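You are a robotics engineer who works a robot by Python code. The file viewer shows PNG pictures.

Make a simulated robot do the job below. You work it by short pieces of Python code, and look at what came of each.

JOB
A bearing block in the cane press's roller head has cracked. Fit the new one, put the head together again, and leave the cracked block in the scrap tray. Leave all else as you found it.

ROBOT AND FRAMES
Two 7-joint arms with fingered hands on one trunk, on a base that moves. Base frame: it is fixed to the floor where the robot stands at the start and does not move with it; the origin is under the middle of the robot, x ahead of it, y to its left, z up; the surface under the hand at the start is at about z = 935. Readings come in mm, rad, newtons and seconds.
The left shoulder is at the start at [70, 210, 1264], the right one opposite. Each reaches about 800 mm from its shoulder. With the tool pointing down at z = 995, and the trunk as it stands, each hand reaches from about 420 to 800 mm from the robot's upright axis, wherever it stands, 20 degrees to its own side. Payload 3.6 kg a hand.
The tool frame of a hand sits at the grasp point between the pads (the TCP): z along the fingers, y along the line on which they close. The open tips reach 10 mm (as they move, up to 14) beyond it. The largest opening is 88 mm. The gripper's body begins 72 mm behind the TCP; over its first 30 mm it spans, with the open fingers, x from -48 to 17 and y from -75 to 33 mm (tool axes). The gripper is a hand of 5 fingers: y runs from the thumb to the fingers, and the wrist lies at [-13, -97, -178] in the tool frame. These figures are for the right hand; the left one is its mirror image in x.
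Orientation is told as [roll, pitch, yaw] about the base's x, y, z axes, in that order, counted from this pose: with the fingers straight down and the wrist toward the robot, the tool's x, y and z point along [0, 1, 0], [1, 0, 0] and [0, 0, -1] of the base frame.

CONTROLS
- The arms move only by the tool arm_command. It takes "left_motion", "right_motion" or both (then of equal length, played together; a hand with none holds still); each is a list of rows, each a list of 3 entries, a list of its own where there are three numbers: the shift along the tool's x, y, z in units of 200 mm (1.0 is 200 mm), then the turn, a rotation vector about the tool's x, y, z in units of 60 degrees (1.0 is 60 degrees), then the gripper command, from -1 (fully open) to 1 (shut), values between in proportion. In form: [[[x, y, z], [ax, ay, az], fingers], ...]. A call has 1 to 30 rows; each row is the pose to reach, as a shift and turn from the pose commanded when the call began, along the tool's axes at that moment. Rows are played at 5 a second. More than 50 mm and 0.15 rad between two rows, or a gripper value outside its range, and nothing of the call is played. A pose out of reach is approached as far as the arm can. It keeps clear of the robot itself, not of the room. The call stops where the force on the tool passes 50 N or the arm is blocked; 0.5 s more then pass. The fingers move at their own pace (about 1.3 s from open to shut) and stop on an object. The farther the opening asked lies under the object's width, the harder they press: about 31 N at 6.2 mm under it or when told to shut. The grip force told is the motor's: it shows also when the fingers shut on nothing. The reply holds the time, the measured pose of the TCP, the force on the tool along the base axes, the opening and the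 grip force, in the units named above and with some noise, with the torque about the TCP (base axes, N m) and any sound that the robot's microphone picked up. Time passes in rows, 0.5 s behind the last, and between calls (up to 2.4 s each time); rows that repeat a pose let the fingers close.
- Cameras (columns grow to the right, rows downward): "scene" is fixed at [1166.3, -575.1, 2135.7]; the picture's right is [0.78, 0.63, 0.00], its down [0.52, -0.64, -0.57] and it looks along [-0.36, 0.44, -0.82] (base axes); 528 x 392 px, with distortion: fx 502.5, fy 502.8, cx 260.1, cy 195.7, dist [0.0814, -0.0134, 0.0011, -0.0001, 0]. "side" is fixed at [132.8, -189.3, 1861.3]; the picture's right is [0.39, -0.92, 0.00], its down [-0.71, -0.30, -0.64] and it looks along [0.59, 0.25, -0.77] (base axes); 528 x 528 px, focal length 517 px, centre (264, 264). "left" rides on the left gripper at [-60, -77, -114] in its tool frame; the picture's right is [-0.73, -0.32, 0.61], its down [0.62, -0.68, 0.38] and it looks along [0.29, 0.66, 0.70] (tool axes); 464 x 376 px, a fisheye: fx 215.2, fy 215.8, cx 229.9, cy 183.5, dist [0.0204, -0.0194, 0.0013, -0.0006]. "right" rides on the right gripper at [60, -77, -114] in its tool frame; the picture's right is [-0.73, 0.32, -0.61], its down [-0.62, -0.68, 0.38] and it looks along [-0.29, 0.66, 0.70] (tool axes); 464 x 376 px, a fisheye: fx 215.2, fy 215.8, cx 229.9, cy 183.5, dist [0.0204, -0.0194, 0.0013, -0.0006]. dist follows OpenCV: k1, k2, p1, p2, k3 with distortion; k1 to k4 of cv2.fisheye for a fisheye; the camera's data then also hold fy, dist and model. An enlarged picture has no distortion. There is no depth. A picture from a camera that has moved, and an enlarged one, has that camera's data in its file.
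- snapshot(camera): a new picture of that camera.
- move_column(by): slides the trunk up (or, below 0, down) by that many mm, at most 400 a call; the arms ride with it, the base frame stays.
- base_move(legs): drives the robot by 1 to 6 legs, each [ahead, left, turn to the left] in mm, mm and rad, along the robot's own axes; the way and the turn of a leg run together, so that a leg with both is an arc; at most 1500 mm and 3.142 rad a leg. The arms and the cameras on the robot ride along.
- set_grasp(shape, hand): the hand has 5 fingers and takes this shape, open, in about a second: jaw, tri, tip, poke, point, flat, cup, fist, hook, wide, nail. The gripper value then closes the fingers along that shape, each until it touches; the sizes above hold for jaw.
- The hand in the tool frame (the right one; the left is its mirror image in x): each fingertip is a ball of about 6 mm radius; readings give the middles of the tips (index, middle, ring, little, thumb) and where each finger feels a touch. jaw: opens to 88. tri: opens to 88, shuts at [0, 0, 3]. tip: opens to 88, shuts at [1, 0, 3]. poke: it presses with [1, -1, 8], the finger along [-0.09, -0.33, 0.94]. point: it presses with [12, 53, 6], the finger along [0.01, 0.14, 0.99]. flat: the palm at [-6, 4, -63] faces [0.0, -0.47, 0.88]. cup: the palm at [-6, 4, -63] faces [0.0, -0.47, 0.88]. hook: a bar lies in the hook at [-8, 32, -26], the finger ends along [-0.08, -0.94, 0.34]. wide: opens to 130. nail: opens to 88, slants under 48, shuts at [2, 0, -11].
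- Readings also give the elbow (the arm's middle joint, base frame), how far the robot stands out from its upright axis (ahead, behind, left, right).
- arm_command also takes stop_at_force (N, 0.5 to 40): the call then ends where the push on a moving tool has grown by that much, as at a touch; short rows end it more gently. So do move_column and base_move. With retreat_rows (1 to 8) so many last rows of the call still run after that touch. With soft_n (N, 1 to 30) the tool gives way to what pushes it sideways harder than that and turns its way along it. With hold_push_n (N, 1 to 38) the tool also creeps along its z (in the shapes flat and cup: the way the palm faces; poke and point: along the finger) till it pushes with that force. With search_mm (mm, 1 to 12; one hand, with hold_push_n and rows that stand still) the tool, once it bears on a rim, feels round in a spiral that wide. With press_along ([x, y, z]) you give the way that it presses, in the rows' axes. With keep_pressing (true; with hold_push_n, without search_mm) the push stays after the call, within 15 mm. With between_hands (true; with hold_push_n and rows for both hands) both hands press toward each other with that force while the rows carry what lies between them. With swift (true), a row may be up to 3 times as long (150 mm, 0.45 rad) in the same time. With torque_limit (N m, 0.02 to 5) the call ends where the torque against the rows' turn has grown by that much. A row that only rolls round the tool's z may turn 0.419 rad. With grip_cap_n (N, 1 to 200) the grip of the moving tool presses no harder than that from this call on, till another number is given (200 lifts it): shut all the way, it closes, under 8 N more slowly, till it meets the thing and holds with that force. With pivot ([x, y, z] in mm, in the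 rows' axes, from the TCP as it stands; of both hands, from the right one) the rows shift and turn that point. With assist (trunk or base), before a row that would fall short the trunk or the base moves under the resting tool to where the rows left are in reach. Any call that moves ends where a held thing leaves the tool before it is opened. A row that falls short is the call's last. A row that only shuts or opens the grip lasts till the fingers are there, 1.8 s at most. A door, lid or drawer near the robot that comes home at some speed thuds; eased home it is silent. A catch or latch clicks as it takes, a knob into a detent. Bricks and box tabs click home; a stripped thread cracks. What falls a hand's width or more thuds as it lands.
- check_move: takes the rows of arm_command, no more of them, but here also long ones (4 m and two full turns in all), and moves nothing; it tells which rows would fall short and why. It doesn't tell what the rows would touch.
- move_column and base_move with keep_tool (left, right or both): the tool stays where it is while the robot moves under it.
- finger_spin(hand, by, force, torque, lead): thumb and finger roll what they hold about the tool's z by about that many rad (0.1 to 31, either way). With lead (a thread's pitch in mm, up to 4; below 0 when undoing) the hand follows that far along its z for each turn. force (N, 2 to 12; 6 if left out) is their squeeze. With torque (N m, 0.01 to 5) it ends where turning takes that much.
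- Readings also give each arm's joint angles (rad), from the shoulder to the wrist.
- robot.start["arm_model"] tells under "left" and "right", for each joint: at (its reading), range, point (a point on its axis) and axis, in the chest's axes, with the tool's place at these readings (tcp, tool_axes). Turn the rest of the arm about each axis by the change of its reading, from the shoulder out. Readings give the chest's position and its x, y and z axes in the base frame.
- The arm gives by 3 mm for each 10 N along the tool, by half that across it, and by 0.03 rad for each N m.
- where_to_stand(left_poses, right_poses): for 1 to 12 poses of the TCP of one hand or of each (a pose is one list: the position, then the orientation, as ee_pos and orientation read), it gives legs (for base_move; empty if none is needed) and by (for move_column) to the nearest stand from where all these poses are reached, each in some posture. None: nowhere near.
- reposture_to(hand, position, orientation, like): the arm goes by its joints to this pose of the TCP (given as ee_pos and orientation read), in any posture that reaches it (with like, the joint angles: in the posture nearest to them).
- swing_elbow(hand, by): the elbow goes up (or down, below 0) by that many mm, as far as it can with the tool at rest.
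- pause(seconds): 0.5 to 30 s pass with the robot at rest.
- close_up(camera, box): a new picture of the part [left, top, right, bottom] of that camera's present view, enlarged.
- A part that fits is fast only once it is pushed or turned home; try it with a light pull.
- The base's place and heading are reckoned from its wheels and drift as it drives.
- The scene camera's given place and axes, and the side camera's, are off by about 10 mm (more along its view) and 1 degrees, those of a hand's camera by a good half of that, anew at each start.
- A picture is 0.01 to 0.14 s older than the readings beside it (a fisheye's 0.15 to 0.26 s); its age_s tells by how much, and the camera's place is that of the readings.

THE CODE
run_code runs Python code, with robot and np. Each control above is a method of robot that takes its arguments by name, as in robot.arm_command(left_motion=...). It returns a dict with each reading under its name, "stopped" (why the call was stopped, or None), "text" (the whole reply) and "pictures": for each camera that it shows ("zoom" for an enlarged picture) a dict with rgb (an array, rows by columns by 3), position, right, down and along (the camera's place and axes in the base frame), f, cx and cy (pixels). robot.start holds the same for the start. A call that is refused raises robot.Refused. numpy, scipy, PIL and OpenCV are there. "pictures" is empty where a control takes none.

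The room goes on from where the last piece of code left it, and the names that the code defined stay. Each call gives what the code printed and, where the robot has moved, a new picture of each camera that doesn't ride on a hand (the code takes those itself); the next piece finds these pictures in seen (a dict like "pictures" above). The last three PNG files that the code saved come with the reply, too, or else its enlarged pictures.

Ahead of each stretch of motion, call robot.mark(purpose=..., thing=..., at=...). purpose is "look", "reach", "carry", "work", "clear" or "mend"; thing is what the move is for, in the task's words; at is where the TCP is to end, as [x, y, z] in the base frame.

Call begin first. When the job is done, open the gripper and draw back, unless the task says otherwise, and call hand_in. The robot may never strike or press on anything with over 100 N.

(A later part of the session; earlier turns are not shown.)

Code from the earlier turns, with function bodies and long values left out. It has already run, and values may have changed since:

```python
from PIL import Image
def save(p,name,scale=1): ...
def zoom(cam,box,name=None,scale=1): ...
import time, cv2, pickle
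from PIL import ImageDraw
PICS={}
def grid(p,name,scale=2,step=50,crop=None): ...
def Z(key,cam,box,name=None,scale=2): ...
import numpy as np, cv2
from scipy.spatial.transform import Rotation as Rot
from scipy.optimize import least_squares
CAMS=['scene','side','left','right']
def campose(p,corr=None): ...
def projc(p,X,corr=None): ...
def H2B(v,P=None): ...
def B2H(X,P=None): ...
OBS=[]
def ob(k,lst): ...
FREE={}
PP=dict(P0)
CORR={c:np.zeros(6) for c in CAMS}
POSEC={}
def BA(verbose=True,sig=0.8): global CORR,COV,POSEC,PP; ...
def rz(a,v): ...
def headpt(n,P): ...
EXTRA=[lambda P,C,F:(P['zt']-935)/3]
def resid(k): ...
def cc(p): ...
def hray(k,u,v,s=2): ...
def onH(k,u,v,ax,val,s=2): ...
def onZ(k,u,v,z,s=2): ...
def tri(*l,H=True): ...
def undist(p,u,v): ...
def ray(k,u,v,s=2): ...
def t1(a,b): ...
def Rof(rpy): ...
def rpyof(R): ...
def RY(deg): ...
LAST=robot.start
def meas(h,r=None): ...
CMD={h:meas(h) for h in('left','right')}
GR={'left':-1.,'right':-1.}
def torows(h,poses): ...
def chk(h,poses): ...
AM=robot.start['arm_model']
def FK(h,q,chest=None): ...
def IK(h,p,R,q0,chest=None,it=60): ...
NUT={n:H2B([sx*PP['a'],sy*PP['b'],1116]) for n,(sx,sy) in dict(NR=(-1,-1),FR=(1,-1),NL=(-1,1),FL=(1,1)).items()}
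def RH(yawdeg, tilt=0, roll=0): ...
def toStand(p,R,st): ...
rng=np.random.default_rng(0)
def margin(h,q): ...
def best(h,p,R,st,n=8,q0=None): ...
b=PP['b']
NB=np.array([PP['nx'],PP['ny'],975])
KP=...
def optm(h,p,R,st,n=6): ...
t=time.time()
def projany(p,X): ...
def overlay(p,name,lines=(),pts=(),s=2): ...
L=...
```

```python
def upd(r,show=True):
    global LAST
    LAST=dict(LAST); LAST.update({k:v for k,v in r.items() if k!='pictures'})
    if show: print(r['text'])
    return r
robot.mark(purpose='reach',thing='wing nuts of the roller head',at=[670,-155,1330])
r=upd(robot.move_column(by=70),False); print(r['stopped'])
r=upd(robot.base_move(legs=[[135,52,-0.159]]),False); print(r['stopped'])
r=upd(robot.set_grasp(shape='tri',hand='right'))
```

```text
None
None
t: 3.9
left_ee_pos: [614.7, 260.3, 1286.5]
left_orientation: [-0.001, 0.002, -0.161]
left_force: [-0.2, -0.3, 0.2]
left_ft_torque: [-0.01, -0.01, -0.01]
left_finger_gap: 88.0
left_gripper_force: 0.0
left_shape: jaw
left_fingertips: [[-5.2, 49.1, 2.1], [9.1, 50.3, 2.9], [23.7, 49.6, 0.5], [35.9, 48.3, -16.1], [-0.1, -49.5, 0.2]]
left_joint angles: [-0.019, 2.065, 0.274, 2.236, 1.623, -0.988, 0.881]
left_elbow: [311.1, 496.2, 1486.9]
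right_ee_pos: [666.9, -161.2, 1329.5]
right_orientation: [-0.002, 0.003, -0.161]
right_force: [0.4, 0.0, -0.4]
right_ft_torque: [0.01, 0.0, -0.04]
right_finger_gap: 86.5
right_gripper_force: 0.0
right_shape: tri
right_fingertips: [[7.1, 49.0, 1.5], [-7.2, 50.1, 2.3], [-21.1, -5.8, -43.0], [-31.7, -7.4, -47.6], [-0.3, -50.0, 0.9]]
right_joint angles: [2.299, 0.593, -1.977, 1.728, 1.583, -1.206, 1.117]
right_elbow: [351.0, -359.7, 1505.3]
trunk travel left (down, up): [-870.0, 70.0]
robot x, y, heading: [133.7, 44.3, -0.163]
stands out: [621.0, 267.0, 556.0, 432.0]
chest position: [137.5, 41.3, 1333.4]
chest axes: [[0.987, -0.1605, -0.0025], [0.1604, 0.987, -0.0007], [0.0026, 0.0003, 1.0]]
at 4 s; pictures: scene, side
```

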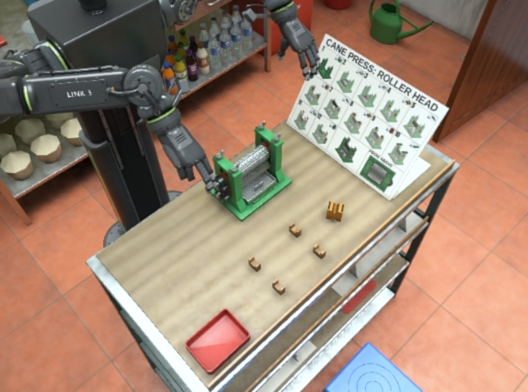

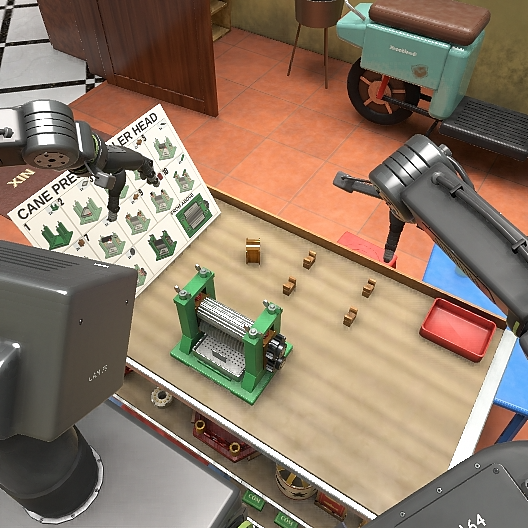

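```python
for h in('left','right'): CMD[h]=meas(h)
def snap(c,key,name=None,s=2):
    r=robot.snapshot(camera=c); p=dict(r['pictures'][c],cam=c,pose=key); PICS[key]=p
    if name: save(p,name,s)
    return p
def ZB(key,cam,X,name=None,pad=6,pose=None,scale=2,minsz=30):
    # enlarge round the base-frame points X
    p=snap(cam,'_tmp') if cam in('left','right') else PICS[cam]
    uv=projany(dict(p,pose='none'),np.array(X)); lo=uv.min(0)-pad; hi=uv.max(0)+pad
    c=(lo+hi)/2; hs=np.maximum((hi-lo)/2,minsz/2); H,W=p['rgb'].shape[:2]
    box=[int(max(0,c[0]-hs[0])),int(max(0,c[1]-hs[1])),int(min(W,c[0]+hs[0]+1)),int(min(H,c[1]+hs[1]+1))]
    z=Z(key,cam,box,name,scale); z['pose']=pose or key; return z
snap('right','R1','a.png'); snap('left','L1','b.png')
p,R=meas('right')
ZB('h1','scene',[p+R@np.array(v) for v in [(0,60,15),(0,-60,15),(-50,0,-100),(30,-60,-100)]],'c.png')
```

```text
at 4 s; pictures: a.png, b.png, c.png
```

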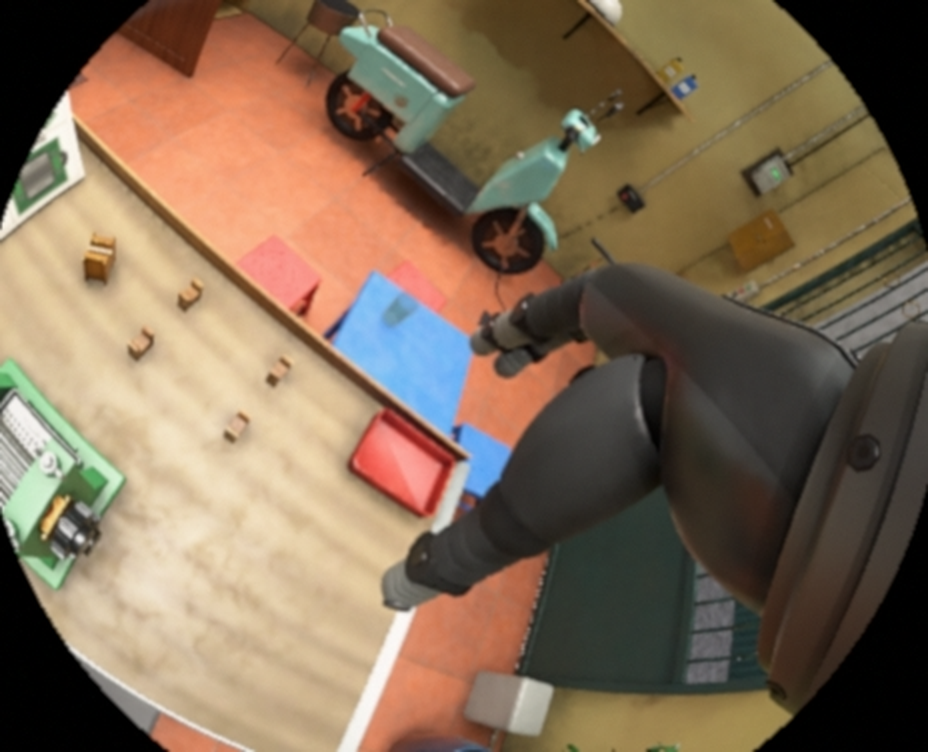

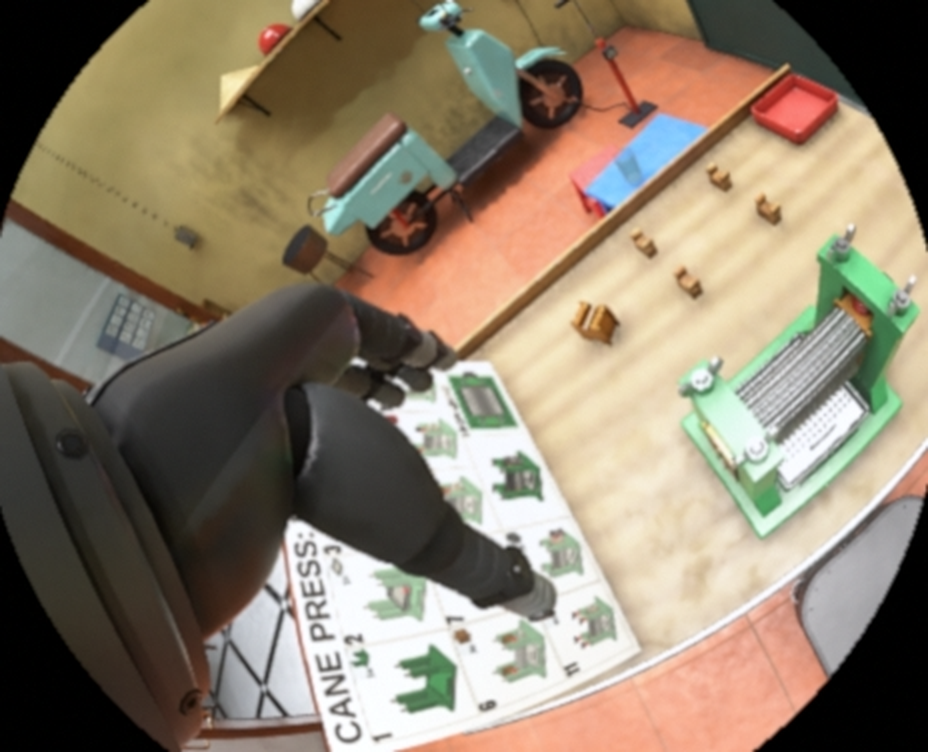

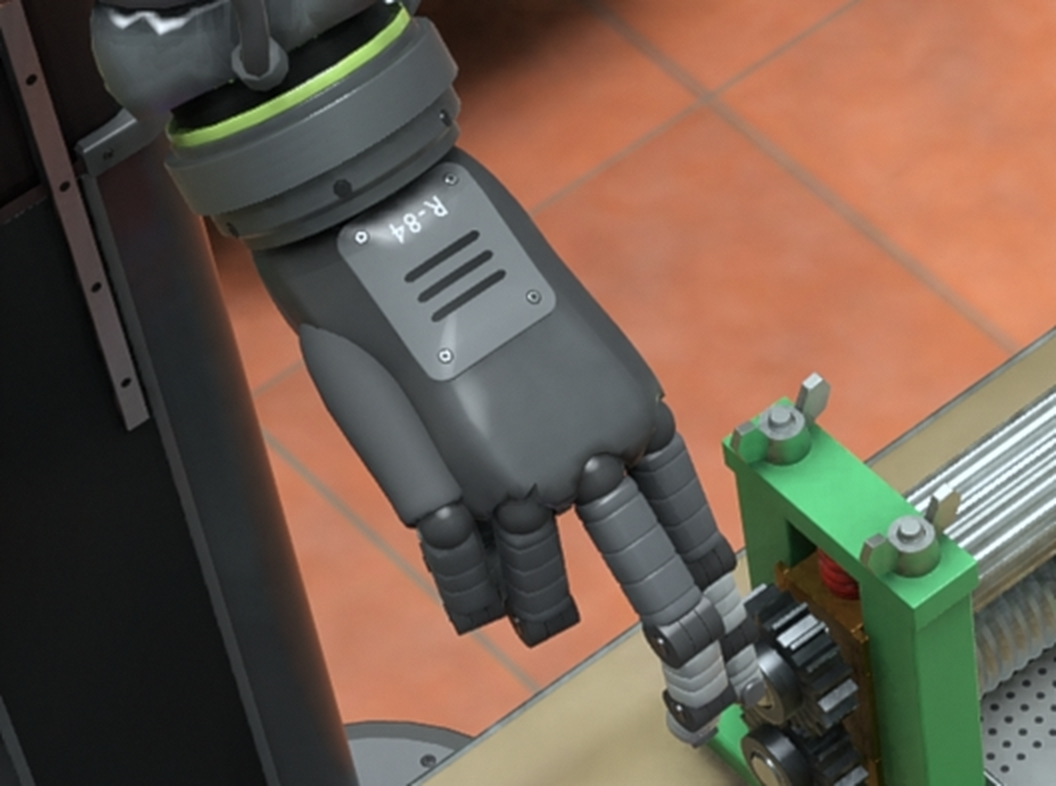

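```python
ZB('L1a','left',[H2B([x,b+y,z]) for x in(-50,50) for y in(-22,22) for z in(1108,1130)],'a.png',pose='L1',pad=2)
ZB('L1b','left',[H2B([x,-b+y,z]) for x in(-50,50) for y in(-22,22) for z in(1100,1130)],'b.png',pose='L1',pad=2)
ZB('R1a','right',[[PP['nx'],PP['ny'],990],[PP['nx'],PP['ny']+30,937],[770,-110,937],[880,-120,960]],'c.png',pose='R1',pad=6)
```

```text
at 4 s; pictures: a.png, b.png, c.png
```

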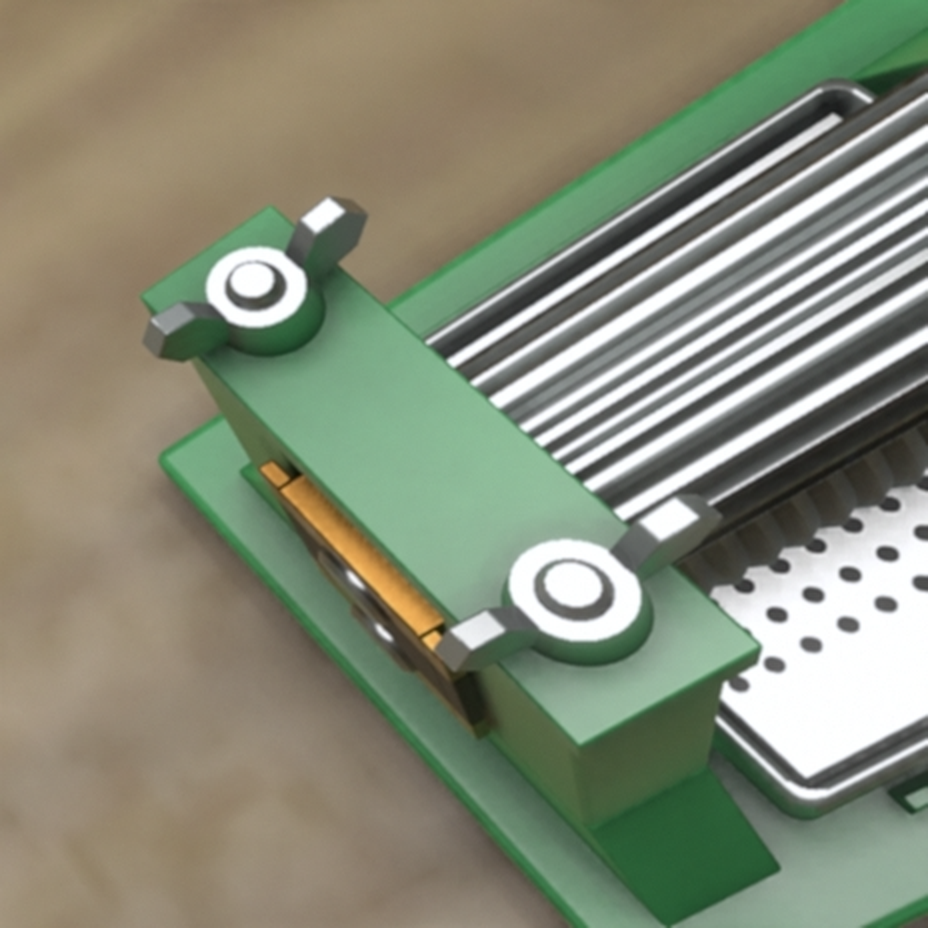

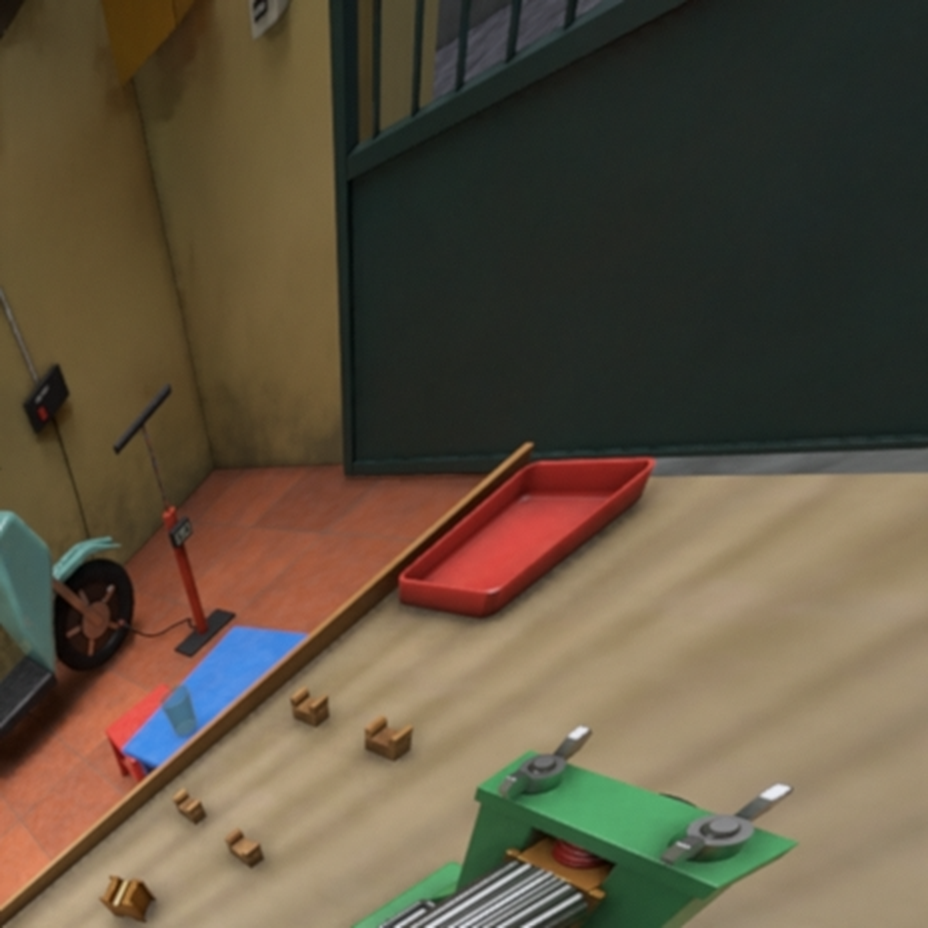

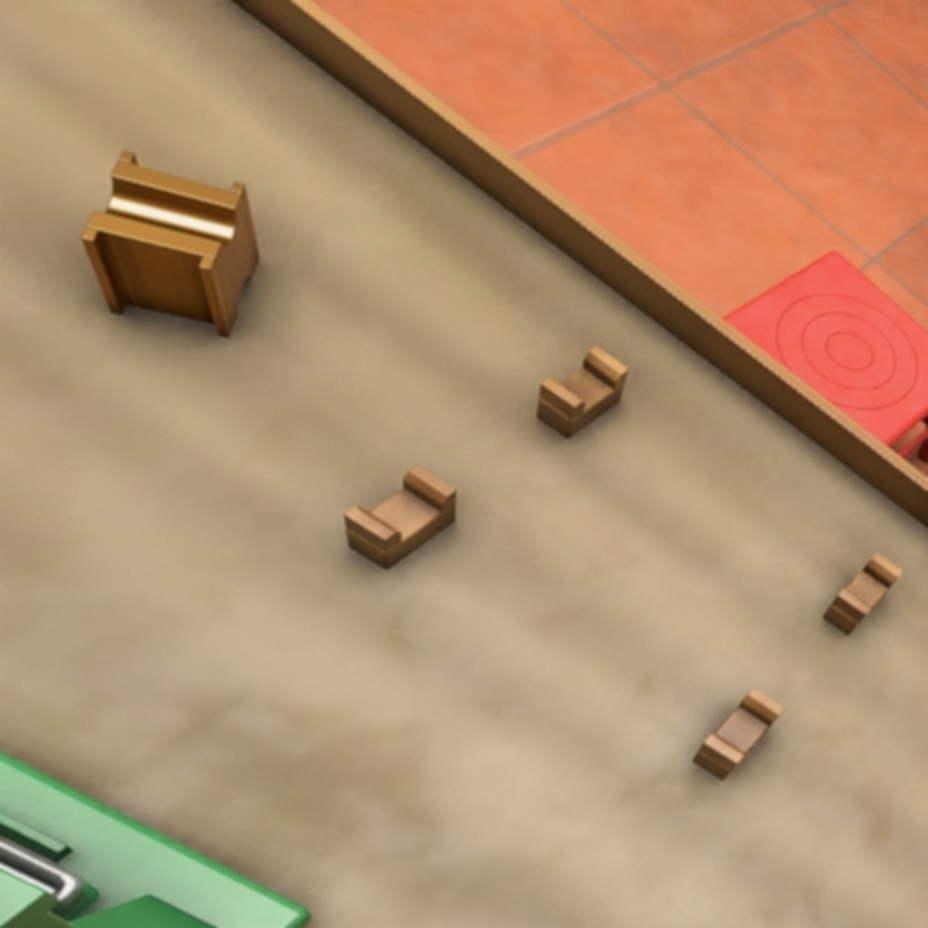

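```python
PP.update(dict(r3x=770,r3y=-103,r4x=861,r4y=-119,ex=0,ey=0,et=0))
ob('L1a',[(('S',1,1),252,277),(('S',-1,1),573,583),(('C',1,1,1),141,298),(('C',1,1,-1),272,206),(('C',1,-1,-1),761,648),(('C',1,-1,1),579,746),(('SH',1,-1,1),586,833),(('SH',1,-1,-1),709,770),(('F',1,-1,1),668,926),(('F',1,-1,-1),781,870)])
ob('L1b',[(('S',1,-1),544,763),(('S',-1,-1),722,826),(('C',-1,1,1),476,790),(('C',-1,1,-1),530,751),(('C',-1,-1,-1),797,844),(('C',-1,-1,1),714,888)])
ob('R1a',[(('B',-1,1,1),83,236),(('B',-1,-1,1),209,268),(('B',1,1,1),125,152),(('B',1,-1,1),245,185),(('B',-1,1,0),111,312),(('B',-1,-1,0),228,336),(('B',1,-1,0),259,259),
(('R',1,-1,-1,0),386,568),(('R',1,1,-1,1),457,491),(('R',1,-1,1,0),349,545),(('R',2,-1,-1,0),567,437),(('R',2,1,-1,1),628,369),(('R',3,-1,-1,0),722,779),(('R',3,-1,1,0),693,761),(('R',3,1,-1,1),783,707),(('R',4,-1,-1,0),846,634),(('R',4,-1,1,0),823,617),(('R',4,1,-1,1),903,571)])
OLD={'l1','l2','r1','r2'}
def BA(verbose=True,sig=0.7,show=('hx','hy','yaw','a','b','zs','zc','zt','nx','ny','nyaw','ex','ey','et')):
    global PP,CORR,POSEC,COV
    keys=list(PP.keys()); fk=list(FREE.keys())
    poses=sorted({PICS[k].get('pose',PICS[k]['cam']+'0') for k,_,_,_ in OBS if PICS[k]['cam'] in('left','right')})
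    x0=np.concatenate([[PP[k] for k in keys]]+[CORR[c] for c in CAMS]+[FREE[k] for k in fk]+[POSEC.get(q,np.zeros(6)) for q in poses])
    def unpack(x):
        P=dict(zip(keys,x[:len(keys)])); i=len(keys)
        C={c:x[i+6*j:i+6*j+6] for j,c in enumerate(CAMS)}; i+=24
        F={k:x[i+3*j:i+3*j+3] for j,k in enumerate(fk)}; i+=3*len(fk)
        Q={k:x[i+6*j:i+6*j+6] for j,k in enumerate(poses)}
        return P,C,F,Q
    byk={}
    for k,n,u,v in OBS: byk.setdefault(k,[]).append((n,u,v))
    def res(x):
        P,C,F,Q=unpack(x); r=[]
        for k,l in byk.items():
            p=PICS[k]; X=np.array([F[n] if isinstance(n,str) else headpt(n,P) for n,_,_ in l])
            if k in OLD: X=X@Rot.from_euler('z',P['et']).as_matrix().T+[P['ex'],P['ey'],0]
            c_=C[p['cam']]
            if p['cam'] in('left','right'): c_=c_+Q[p.get('pose',p['cam']+'0')]
            r.append(((projc(p,X,c_)-np.array([(u,v) for _,u,v in l]))/sig).ravel())
        for c in CAMS:
            s=np.array([7,7,12,.012,.012,.012])*(1.2 if c in('scene','side') else .55)
            r.append(C[c]/s)
        for q in poses: r.append(Q[q]/np.array([.5,.5,.5,.002,.002,.002]))
        r.append([P['ex']/4,P['ey']/4,P['et']/.006])
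        for f in EXTRA: r.append(np.atleast_1d(f(P,C,F)))
        return np.concatenate(r)
    s=least_squares(res,x0,x_scale='jac',loss='soft_l1',f_scale=2.5)
    PP,CORR,F,POSEC=unpack(s.x); FREE.update(F)
    COV=np.linalg.inv(s.jac.T@s.jac); sd=np.sqrt(np.diag(COV))
    if verbose:
        print({k:(round(PP[k],4 if abs(PP[k])<1 else 1),round(sd[i],3 if sd[i]<.05 else 1)) for i,k in enumerate(keys) if k in show})
        for c in CAMS: print(c,np.round(CORR[c][:3],1),np.round(np.degrees(CORR[c][3:]),2),end='; ')
        r=s.fun; i=0; print()
        for k,l in byk.items():
            e=r[i:i+2*len(l)]*sig; i+=2*len(l)
            if abs(e).max()>1.6: print(k,round(np.sqrt((e**2).mean()),2),round(abs(e).max(),1),end=' | ')
        print()
BA()
```

```text
{'hx': (594.1, 3.2), 'hy': (91.7, 2.7), 'yaw': (-0.1593, 0.004), 'a': (30.1, 0.2), 'b': (75.3, 0.4), 'zs': (1123.3, 2.4), 'zc': (1108.6, 2.4), 'zt': (938.0, 2.8), 'nx': (845.0, 3.5), 'ny': (158.4, 3.0), 'nyaw': (0.4066, 0.005), 'ex': (2.3, 1.2), 'ey': (0.8696, 1.4), 'et': (0.0025, 0.002)}
scene [4.1 4.5 3.1] [ 0.9  -0.09  1.22]; side [-5.2  4.8 -3.7] [ 0.3  -0.53 -0.51]; left [-0.9 -1.1  3.2] [ 0.04 -0.05 -0.09]; right [-2.4  3.1  5. ] [ 0.3  -0.09  0.3 ]; 
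L1a 1.01 2.8 |
at 4 s; pictures: none, as the robot has not moved
```

```python
def onT(k,u,v,ax,val,pose):
    p,R=pose; c,d=ray(k,u,v); c=R.T@(c-p); d=R.T@d; i='xyz'.index(ax); return c+d*(val-c[i])/d[i]
ps=meas('right')
for n,u,v,x in[('ringPIP',548,615,-22),('ringMCP',520,515,-22),('litPIP',478,605,-37),('litMCP',445,527,-39),('midMCP',598,480,-6),('midPIP',683,630,-7),('midDIP',697,700,-7),('idxMCP',655,422,11),('idxPIP',712,560,9)]:
    print(n,onT('h1',u,v,'x',x,ps))
def NUTS(): return {n:H2B([sx*PP['a'],sy*PP['b'],PP['zc']+10]) for n,(sx,sy) in dict(NR=(-1,-1),FR=(1,-1),NL=(-1,1),FL=(1,1)).items()}
NUT=NUTS()
import re
def firstshort(h,poses):
    t=chk(h,poses); m=re.search(r'fall short: row (\d+)',t)
    return (int(m.group(1))-1,t[t.find('('):t.find('(')+90]) if m else (None,'ok')
for h,n in [('right','NR'),('right','FR'),('left','NL'),('left','FL'),('right','NL'),('right','FL')]:
    out=[]
    for sg in(1,-1):
        ys=[sg*k*10 for k in range(0,21)]
        i,t=firstshort(h,[(NUT[n]+[0,0,60],RH(0),0)]+[(NUT[n],RH(y),0) for y in ys]); out.append((None if i is None else ys[max(i-2,0)],t[:60]))
    print(h,n,out)
```

```text
ringPIP [-22.    20.58 -13.13]
ringMCP [-22.    16.99 -46.73]
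litPIP [-37.    16.52 -26.48]
litMCP [-39.    13.05 -53.44]
midMCP [ -6.    26.34 -54.02]
midPIP [ -7.    53.17 -25.09]
midDIP [-7.   54.42  0.5 ]
idxMCP [ 11.    26.72 -60.58]
idxPIP [  9.    44.69 -28.92]
right NR [(170, "(row 20: the arm would meet the robot's body; short by 0.0 m"), (-70, "(row 10: the arm would meet the robot's body; short by 0.0 m")]
right FR [(160, '(row 19: joint 5, 6 at its end (1 is at the shoulder); short'), (-70, "(row 10: the arm would meet the robot's body; short by 0.0 m")]
left NL [(50, '(row 8: joint 2, 6 at its end (1 is at the shoulder); short '), (-170, '(row 20: joint 2, 6 at its end (1 is at the shoulder); short')]
left FL [(50, '(row 8: joint 2, 6 at its end (1 is at the shoulder); short '), (-150, '(row 18: joint 1, 2, 6 at its end (1 is at the shoulder); sh')]
right NL [(150, '(row 18: joint 2, 6 at its end (1 is at the shoulder); short'), (-10, "(row 4: the arm would meet the robot's body; short by 0.0 mm")]
right FL [(130, '(row 16: joint 2, 6 at its end (1 is at the shoulder); short'), (-10, "(row 4: the arm would meet the robot's body; short by 0.0 mm")]
at 4 s; pictures: scene, side
```

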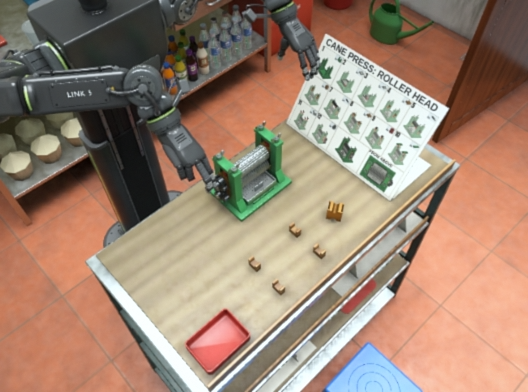

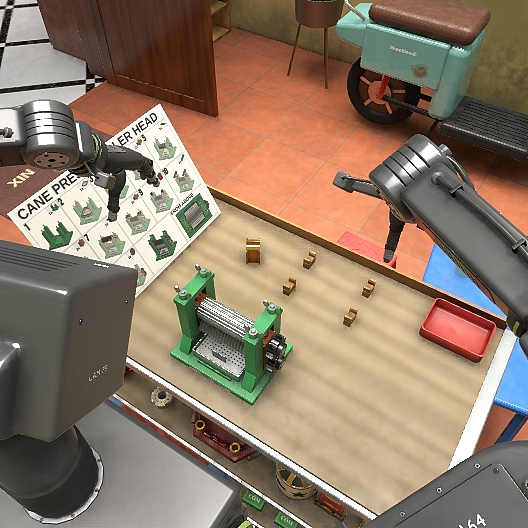

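```python
from scipy.interpolate import PchipInterpolator
def G(gap): return float(np.clip(1-2*gap/88,-1,1))
def curve(h,keys,v=40,w=0.135,ease=True,start=None,n=None):
    p0,Ra=start[:2] if start else CMD[h]; g0=start[2] if start else GR[h]
    P=[np.array(p0,float)]; Rs=[Ra]; Gs=[g0]; S=[0]
    for k in keys:
        p,R,g=k[:3]; vv=k[3] if len(k)>3 else v
        R=Rs[-1] if R is None else R; g=Gs[-1] if g is None else g; p=P[-1] if p is None else np.array(p,float)
        d=max(np.linalg.norm(p-P[-1])/vv,Rot.from_matrix(Rs[-1].T@R).magnitude()/w,abs(g-Gs[-1])/.35,.2)
        P.append(p); Rs.append(R); Gs.append(g); S.append(S[-1]+d)
    Q=[Rot.from_matrix(R).as_quat() for R in Rs]
    for i in range(1,len(Q)):
        if Q[i]@Q[i-1]<0: Q[i]=-Q[i]
    f=PchipInterpolator(S,np.hstack([P,Q,np.array(Gs)[:,None]]))
    N=n or int(np.ceil(S[-1]+(1 if ease else 0)))
    while True:
        u=np.arange(1,N+1)/N
        if ease and N>=4:
            wt=np.ones(N); wt[0]=wt[-1]=.5; u=np.cumsum(wt)/wt.sum()
        X=f(u*S[-1]); out=[(x[:3],Rot.from_quat(x[3:7]).as_matrix(),float(np.clip(x[7],-1,1))) for x in X]
        prev=[(P[0],Rs[0])]+[o[:2] for o in out[:-1]]
        if all(np.linalg.norm(o[0]-q[0])<48 and Rot.from_matrix(q[1].T@o[1]).magnitude()<.147 for o,q in zip(out,prev)) or n: return out
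        N+=1
def brief(r,hs):
    for h in hs:
        p,R=meas(h,r); Rh=Rot.from_euler('z',-PP['yaw']).as_matrix()
        print(f"t{r['t']} {h} H={B2H(p).round(1)} cmdH={B2H(CMD[h][0]).round(1)} rpyH={np.degrees(rpyof(Rh@R)).round(1)} F_H={(Rh@r[h+'_force']).round(1)} T_H={(Rh@r[h+'_ft_torque']).round(2)} gap={r[h+'_finger_gap']} gf={r[h+'_gripper_force']} stopped={r['stopped']}")
    for l in r['text'].split('\n'):
        if not re.match(r'(t:|(left|right)_(ee_pos|orientation|force|ft_torque|finger_gap|gripper_force|shape|fingertips|joint angles|elbow):|trunk travel|robot x|stands out|chest )',l) and l.strip(): print('   >',l[:330])
def play(show=True,check=False,**kw):
    mv={h:kw.pop(h) for h in('left','right') if h in kw}
    N=max(len(x) for x in mv.values())
    for h in mv: mv[h]=list(mv[h])+[mv[h][-1]]*(N-len(mv[h]))
    for i in range(0,N,30):
        r=robot.arm_command(**{h+'_motion':torows(h,mv[h][i:i+30]) for h in mv},**kw); upd(r,False)
        for h in mv:
            last=mv[h][i:i+30][-1]; GR[h]=last[2]; pm,Rm=meas(h,r)
            free=r['stopped'] or 'hold_push_n' in kw or 'soft_n' in kw or np.linalg.norm(pm-last[0])>6
            CMD[h]=(pm,Rm) if free else (np.array(last[0],float),last[1])
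        if r['stopped']: break
    if show: brief(r,mv.keys())
    return r
def Hp(x,y,z): return H2B([x,y,z])
def tips(h): print(h,LAST[h+'_fingertips'],'q',LAST[h+'_joint angles'])
a=PP['a']; b=PP['b']
path=curve('right',[(Hp(-a,-b,1200),RH(0),None if False else G(36)),(Hp(-a,-b,1160),RH(0),G(32))])
print(len(path),firstshort('right',path))
robot.mark(purpose='reach',thing='near right wing nut',at=Hp(-a,-b,1119).tolist())
r=play(right=path); tips('right')
snap('right','R2','a.png')
ZB('R2a','right',[Hp(x,-b+y,z) for x in(-50,50) for y in(-22,22) for z in(1108,1165)],'b.png',pose='R2',pad=2)
```

```text
10 (None, 'ok')
t7.4 right H=[ -33.6  -76.5 1161.3] cmdH=[ -30.1  -75.3 1160. ] rpyH=[-0.1  0.1 -0.1] F_H=[-1.2  0.3 -1. ] T_H=[ 0.04 -0.03  0.02] gap=31.2 gf=0.1 stopped=None
   > right joints allow a turn about the tool's z of: [1.047, -1.047]
right [[7.1, 22.7, 4.4], [-7.9, 22.5, 3.0], [-21.1, -5.5, -45.8], [-30.4, -7.2, -51.3], [0.5, -22.3, 1.6]] q [2.236, 0.066, -2.084, 2.121, 1.302, -1.129, 2.11]
at 7 s; pictures: scene, side, a.png, b.png
```

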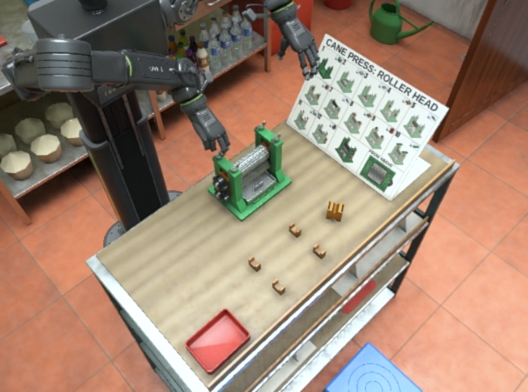

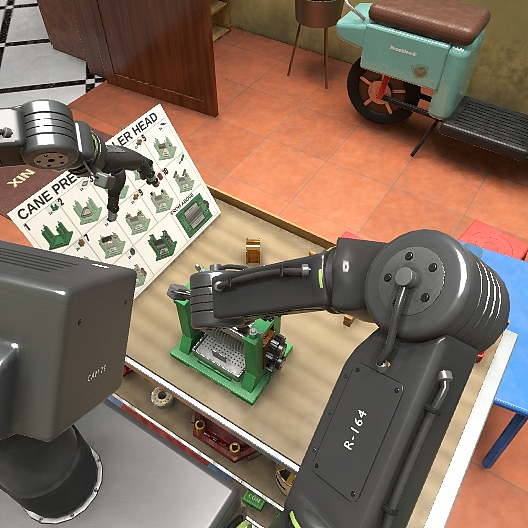

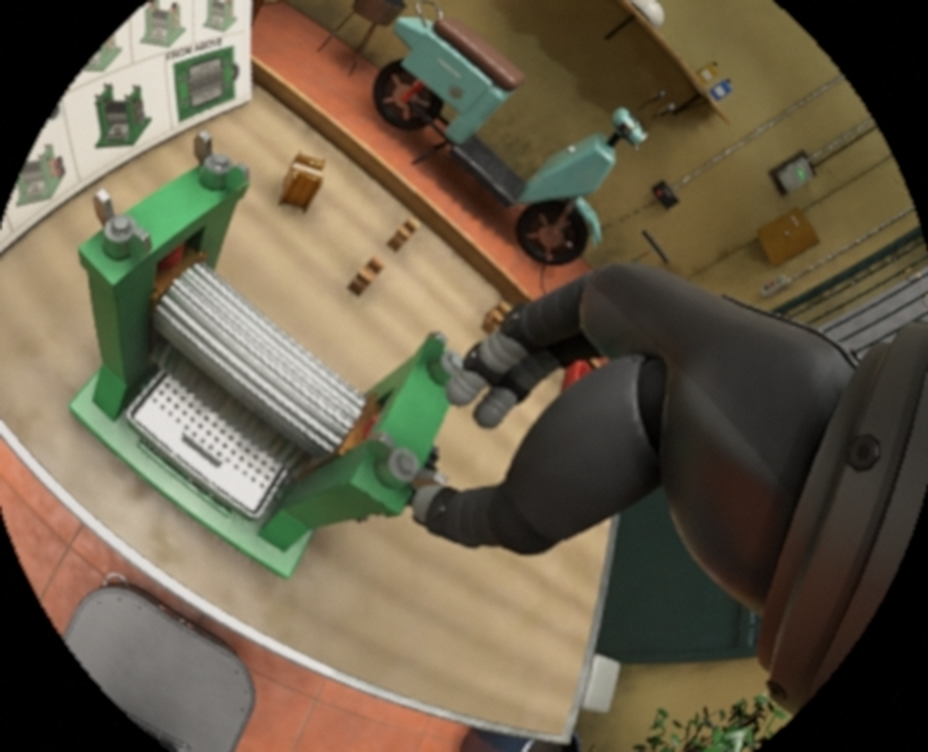

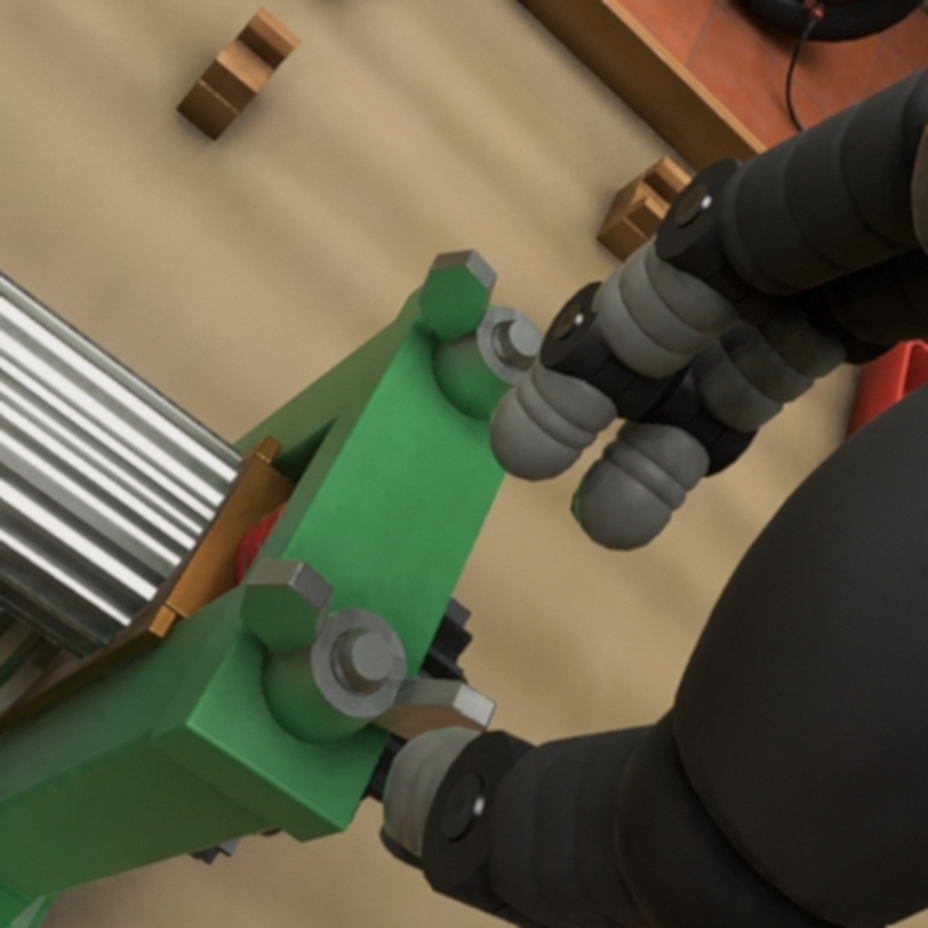

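```python
ZB('R2b','right',[Hp(x,b+y,z) for x in(-50,50) for y in(-22,22) for z in(1108,1130)]+[[PP['nx'],PP['ny']-25,937]],'a.png',pose='R2',pad=2)
ZB('R2c','right',[Hp(-62,y,955) for y in(-90,90)]+[Hp(-45,y,1000) for y in(-90,90)],'b.png',pose='R2',pad=2)
ps=meas('right'); T=np.array(LAST['right_fingertips'])
ZB('c5','scene',[ps[0]+ps[1]@t for t in T]+[Hp(-a,-b,1110)],'c.png',pad=8)
```

```text
at 7 s; pictures: a.png, b.png, c.png
```

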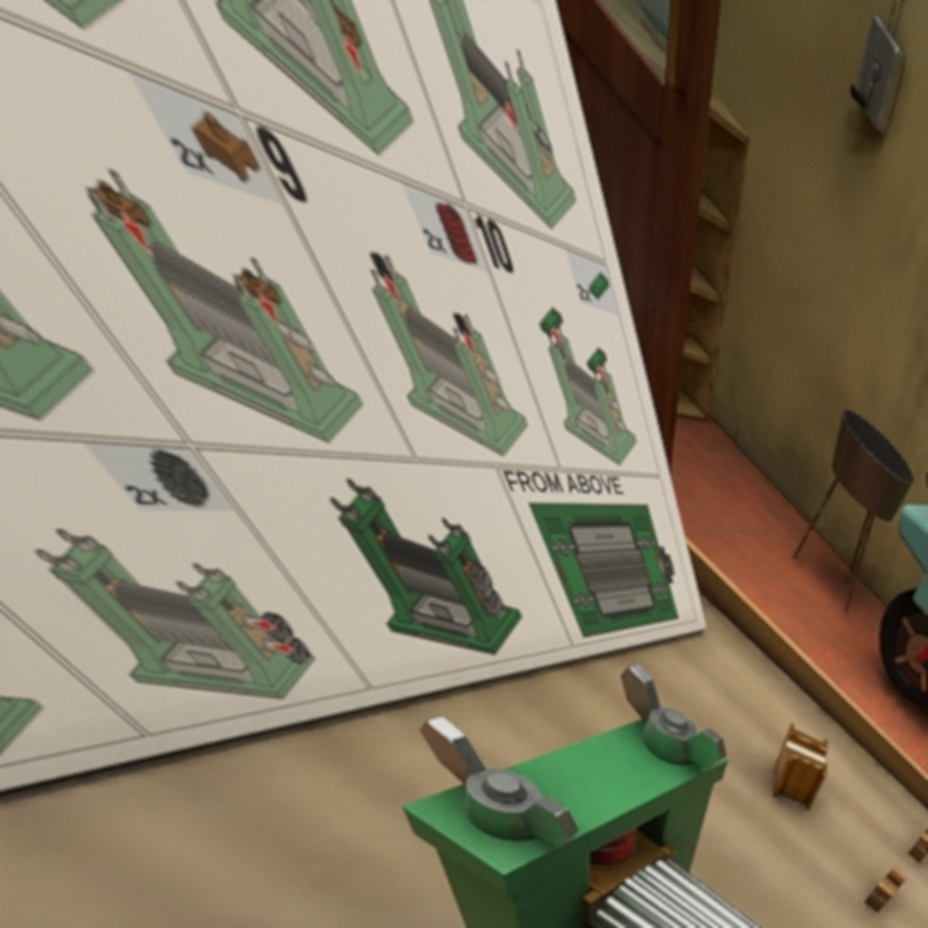

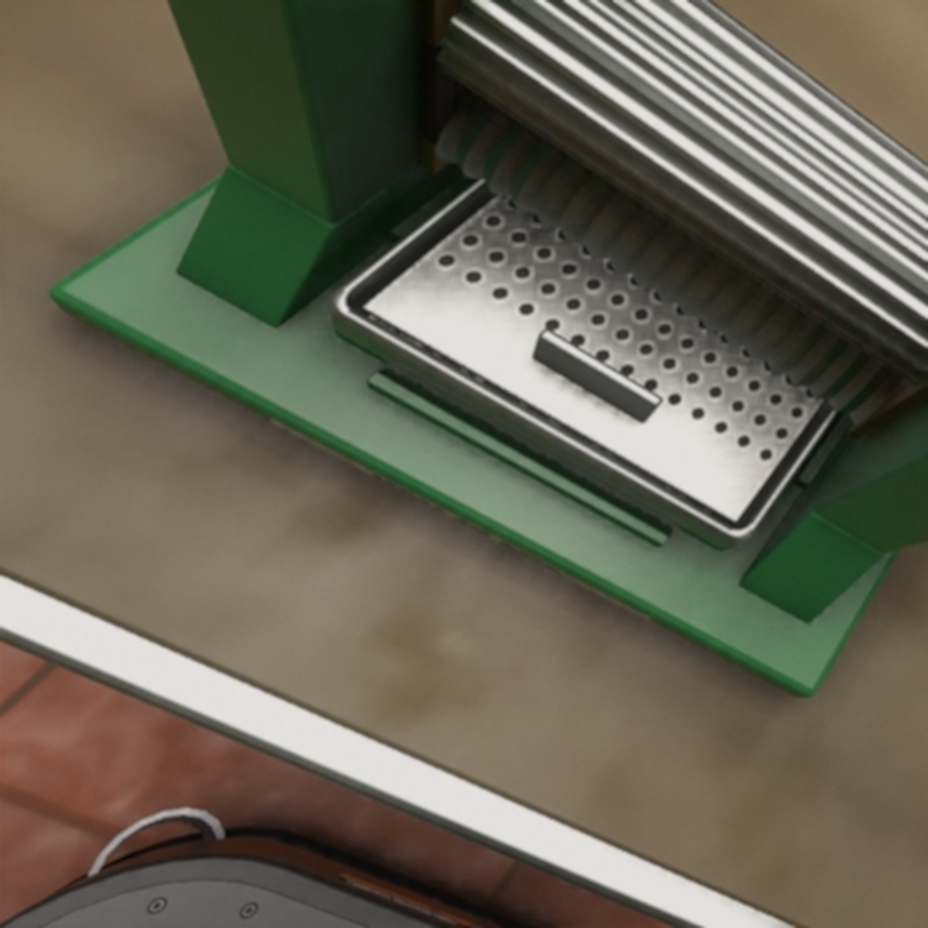

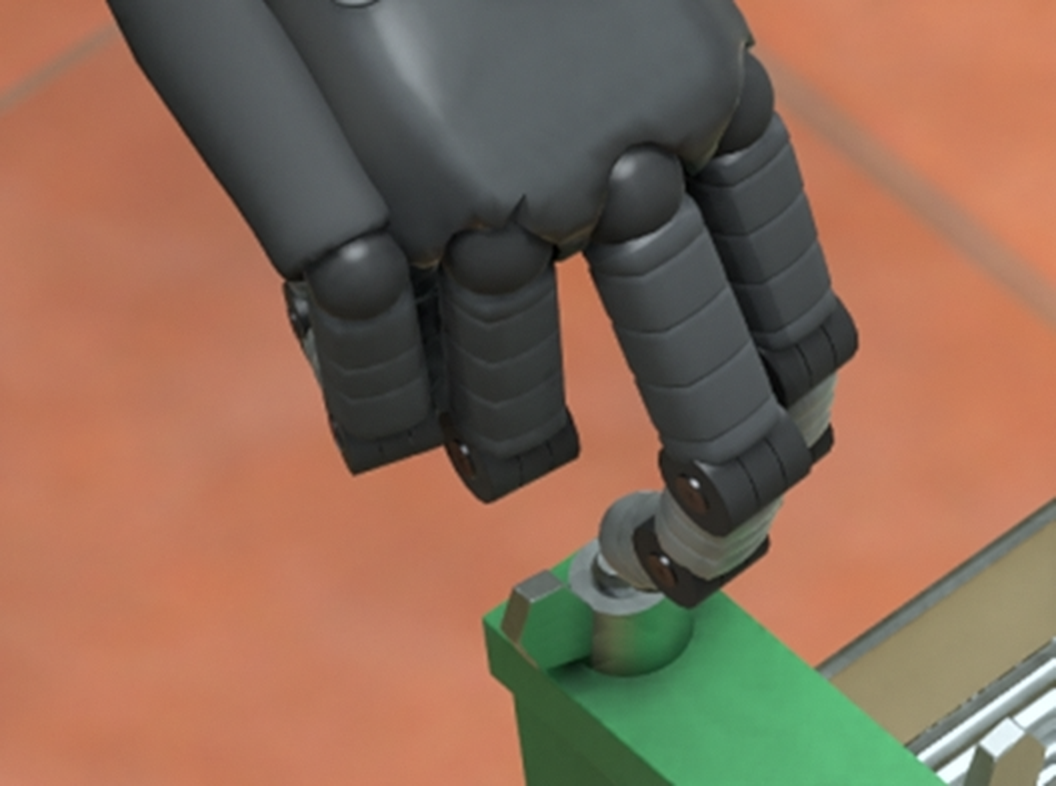

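```python
_hp=headpt
def headpt(n,P):
    if n[0]=='X': return np.array(n[1:])
    return _hp(n,P)
def TX(h,i):
    p,R=meas(h); return ('X',*(p+R@np.array(LAST[h+'_fingertips'][i])))
ob('R2a',[(('S',-1,-1),372,657),(('S',1,-1),523,338),(('C',-1,-1,1),188,724),(('C',-1,-1,-1),347,826),(('R',1,-1,1,0),177,108),(('R',1,-1,-1,0),215,141),(('R',1,1,-1,1),300,42)])
ob('R2b',[(('S',-1,1),503,783),(('S',1,1),674,717),(('C',1,-1,1),403,807),(('C',1,-1,-1),504,875),(('C',1,1,-1),727,759)])
ob('R2c',[(('F',1,-1,1),177,271),(('F',1,-1,-1),277,326),(('SH',1,-1,1),230,166),(('SH',1,-1,-1),333,224),(('F',-1,-1,1),741,583),(('F',-1,-1,-1),809,623),(('SH',-1,-1,1),814,511),(('SH',-1,-1,-1),886,555)])
TOBS=[('R2a',TX('right',0),531,437),('R2a',TX('right',1),621,504),('c5',TX('right',1),634,527)]
def tipres(P,C,F):
    r=[]
    for k,n,u,v in TOBS:
        p=PICS[k]; X=np.array(n[1:]); c,R=campose(p,C[p['cam']]); q=(X-c)@R
        r+=list((np.array([(u/2-p['cx'])/p['f'],(v/2-p['cy'])/p['f']])*q[2]-q[:2])/.6)
    return np.array(r)
print(tipres(PP,CORR,FREE)*.6)
EXTRA=[lambda P,C,F:(P['zt']-935)/4,tipres]
BA(); print(tipres(PP,CORR,FREE)*.6); print({k:(v[:3].round(1),np.degrees(v[3:]).round(2)) for k,v in POSEC.items()})
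print(B2H(meas('right')[0]))
```

```text
[-0.62  2.12 -1.34  1.58 -0.86  3.7 ]
{'hx': (593.4, 0.6), 'hy': (92.8, 0.7), 'yaw': (-0.1555, 0.003), 'a': (30.1, 0.1), 'b': (75.2, 0.3), 'zs': (1127.4, 0.7), 'zc': (1112.8, 0.7), 'zt': (942.6, 1.2), 'nx': (843.6, 1.1), 'ny': (160.2, 1.2), 'nyaw': (0.4095, 0.004), 'ex': (2.6, 0.7), 'ey': (1.0, 1.1), 'et': (0.0026, 0.002)}
scene [7.2 2.  3.2] [ 0.96 -0.2   1.07]; side [-4.6  2.2 -5.3] [ 0.29 -0.66 -0.66]; left [-3.2 -1.6  0.1] [-0.07 -0.12 -0.23]; right [-1.3  1.   3.2] [ 0.36 -0.22  0.24]; 
L1a 1.04 2.5 | 
[ 0.12 -0.02 -0.49 -0.49 -0.71  0.17]
{'L1': (array([-0.1,  0.4, -0. ]), array([ 0.09, -0.08, -0.11])), 'R1': (array([ 0.4,  0. , -0.3]), array([0.11, 0.05, 0.01])), 'R2': (array([-0.4, -0.4,  0.8]), array([-0.04, -0.04,  0.04])), 'left0': (array([ 0.1, -0.4,  0. ]), array([-0.1 ,  0.07,  0.09])), 'right0': (array([-0.3,  0. , -0.3]), array([ 0.02, -0.07, -0.03]))}
[ -33.03  -77.34 1161.3 ]
at 7 s; pictures: none, as the robot has not moved
```

```python
for k in['R2','R2a','R2b','R2c']: print(k,PICS[k]['position'],PICS[k]['along'],PICS[k]['age_s'])
p,R=meas('right'); print(R.T@(PICS['R2']['position']-p))
p,R=meas('right',robot.start); print(R.T@(PICS['right0']['position']-p), R.T@campose(PICS['right0'])[1])
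p,R=meas('left',robot.start); print(R.T@(PICS['left0']['position']-p))
r=robot.snapshot(camera='right'); print(r['text'], r.keys())
print(LAST['text'])
print(chk('right',[(CMD['right'][0],CMD['right'][1],GR['right'])]))
```

```text
R2 [ 482.4   92.  1274.9] [ 0.6  -0.39 -0.7 ] 0.244
R2a [ 482.4   92.  1274.9] [ 0.6  -0.39 -0.7 ] 0.244
R2b [ 482.4   92.  1274.9] [ 0.6  -0.39 -0.7 ] 0.244
R2c [ 482.4   92.  1274.9] [ 0.6  -0.39 -0.7 ] 0.244
[  58.83  -77.07 -113.5 ]
[  58.62  -75.87 -113.22] [[-0.73 -0.62 -0.29]
 [ 0.32 -0.68  0.66]
 [-0.61  0.38  0.7 ]]
[ -59.75  -78.76 -112.68]
taken dict_keys(['stopped', 'text', 'taken', 'pictures'])
t: 7.4
left_ee_pos: [614.6, 261.7, 1287.5]
left_orientation: [-0.001, 0.002, -0.161]
left_force: [-0.3, -0.5, 0.6]
left_ft_torque: [0.0, -0.03, 0.03]
left_finger_gap: 88.0
left_gripper_force: 0.1
left_shape: jaw
left_fingertips: [[-5.2, 49.1, 2.1], [9.1, 50.3, 2.9], [23.7, 49.6, 0.5], [35.9, 48.3, -16.1], [-0.1, -49.5, 0.2]]
left_joint angles: [-0.019, 2.068, 0.276, 2.236, 1.627, -0.988, 0.881]
left_elbow: [311.1, 496.2, 1486.9]
right_ee_pos: [548.8, 21.5, 1161.3]
right_orientation: [-0.001, 0.002, -0.161]
right_force: [-1.1, 0.5, -1.0]
right_ft_torque: [0.03, -0.04, 0.02]
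right_finger_gap: 31.2
right_gripper_force: 0.1
right_shape: tri
right_fingertips: [[7.1, 22.7, 4.4], [-7.9, 22.5, 3.0], [-21.1, -5.5, -45.8], [-30.4, -7.2, -51.3], [0.5, -22.3, 1.6]]
right_joint angles: [2.236, 0.066, -2.084, 2.121, 1.302, -1.129, 2.11]
right_elbow: [417.2, -212.4, 1512.0]
right joints allow a turn about the tool's z of: [1.047, -1.047]
trunk travel left (down, up): [-870.0, 70.0]
robot x, y, heading: [133.7, 44.3, -0.163]
stands out: [502.0, 267.0, 557.0, 279.0]
chest position: [137.7, 43.1, 1332.9]
chest axes: [[0.987, -0.1605, -0.0021], [0.1605, 0.987, -0.0014], [0.0023, 0.0011, 1.0]]
every row is in reach
right fingertips at the last pose, as now bent (base frame): [[573.0, 25.0, 1157.0], [571.0, 10.0, 1158.0], [541.0, 1.0, 1207.0], [538.0, -8.0, 1213.0], [528.0, 25.0, 1159.0]]
at 7 s; pictures: scene, side
```

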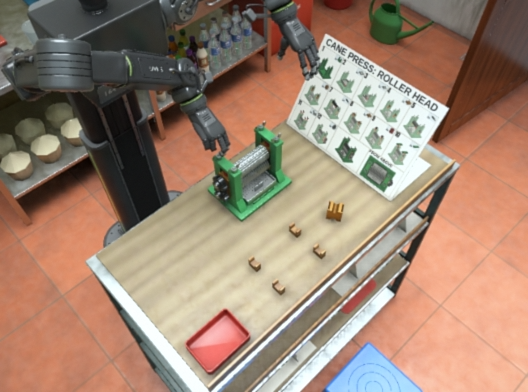

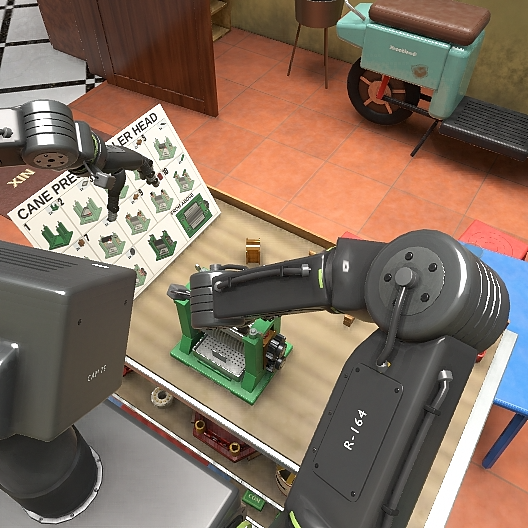

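```python
def getcmd(h,n=4):
    R=meas(h)[1]; T=np.array(LAST[h+'_fingertips']); est=[]
    for i in range(n):
        d=np.array([1,1,1])*(i/n-.5+.5/n); dt=R.T@d
        t=robot.check_move(**{h+'_motion':[[list(map(float,dt/200)),[0,0,0],float(GR[h])]]})['text']
        m=re.search(h+r' fingertips at the last pose[^\[]*(\[\[.*?\]\])',t)
        est.append((np.array(eval(m.group(1)))-T@R.T).mean(0)-d)
    return np.mean(est,0)
def sync(h,v=False):
    p=getcmd(h); 
    if v: print('sync',h,'cmd-est',B2H(p).round(1),'mine',B2H(CMD[h][0]).round(1),'meas',B2H(meas(h)[0]).round(1))
    CMD[h]=(p,meas(h)[1])
sync('right',True)
a=PP['a']; b=PP['b']; zc=PP['zc']
path=curve('right',[(Hp(-a,-b,zc+24),RH(0),G(30),12),(Hp(-a,-b,zc+10),RH(0),G(30),6)])
r=play(right=path,stop_at_force=3); tips('right'); sync('right',True)
ZB('R3a','right',[Hp(-a+x,-b+y,z) for x in(-30,30) for y in(-22,22) for z in(zc,zc+25)],'a.png',pose='R3',pad=2)
ZB('c6','scene',[Hp(-a+x,-b+y,z) for x in(-30,30) for y in(-22,22) for z in(zc,zc+25)],'b.png',pad=4)
```

```text
sync right cmd-est [ -32.1  -77.6 1160.9] mine [ -29.5  -76.2 1160. ] meas [ -33.   -77.3 1161.3]
t9.9 right H=[ -28.3  -74.6 1123.7] cmdH=[ -28.3  -74.6 1123.7] rpyH=[ 0.1 -0.2  0.2] F_H=[-0.   0.2 -0.6] T_H=[0.02 0.   0.  ] gap=30.1 gf=0.1 stopped=stopped in row 6 (right hand): the force on the tool changed by as much as was asked; the commanded pose now lies on the row's line, as far along as the tool got
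   > right joints allow a turn about the tool's z of: [1.047, -3.142]
   > stopped in row 6 (right hand): the force on the tool changed by as much as was asked; the commanded pose now lies on the row's line, as far along as the tool got
right [[8.2, 21.7, 3.2], [-7.0, 21.1, 3.1], [-21.1, -5.5, -45.8], [-30.4, -7.2, -51.3], [0.2, -21.6, 2.4]] q [2.108, 0.045, -2.115, 2.103, 1.162, -1.164, 2.171]
sync right cmd-est [ -29.7  -75.3 1125.1] mine [ -28.3  -74.6 1123.7] meas [ -28.3  -74.6 1123.7]
at 10 s; pictures: scene, side, a.png, b.png
```

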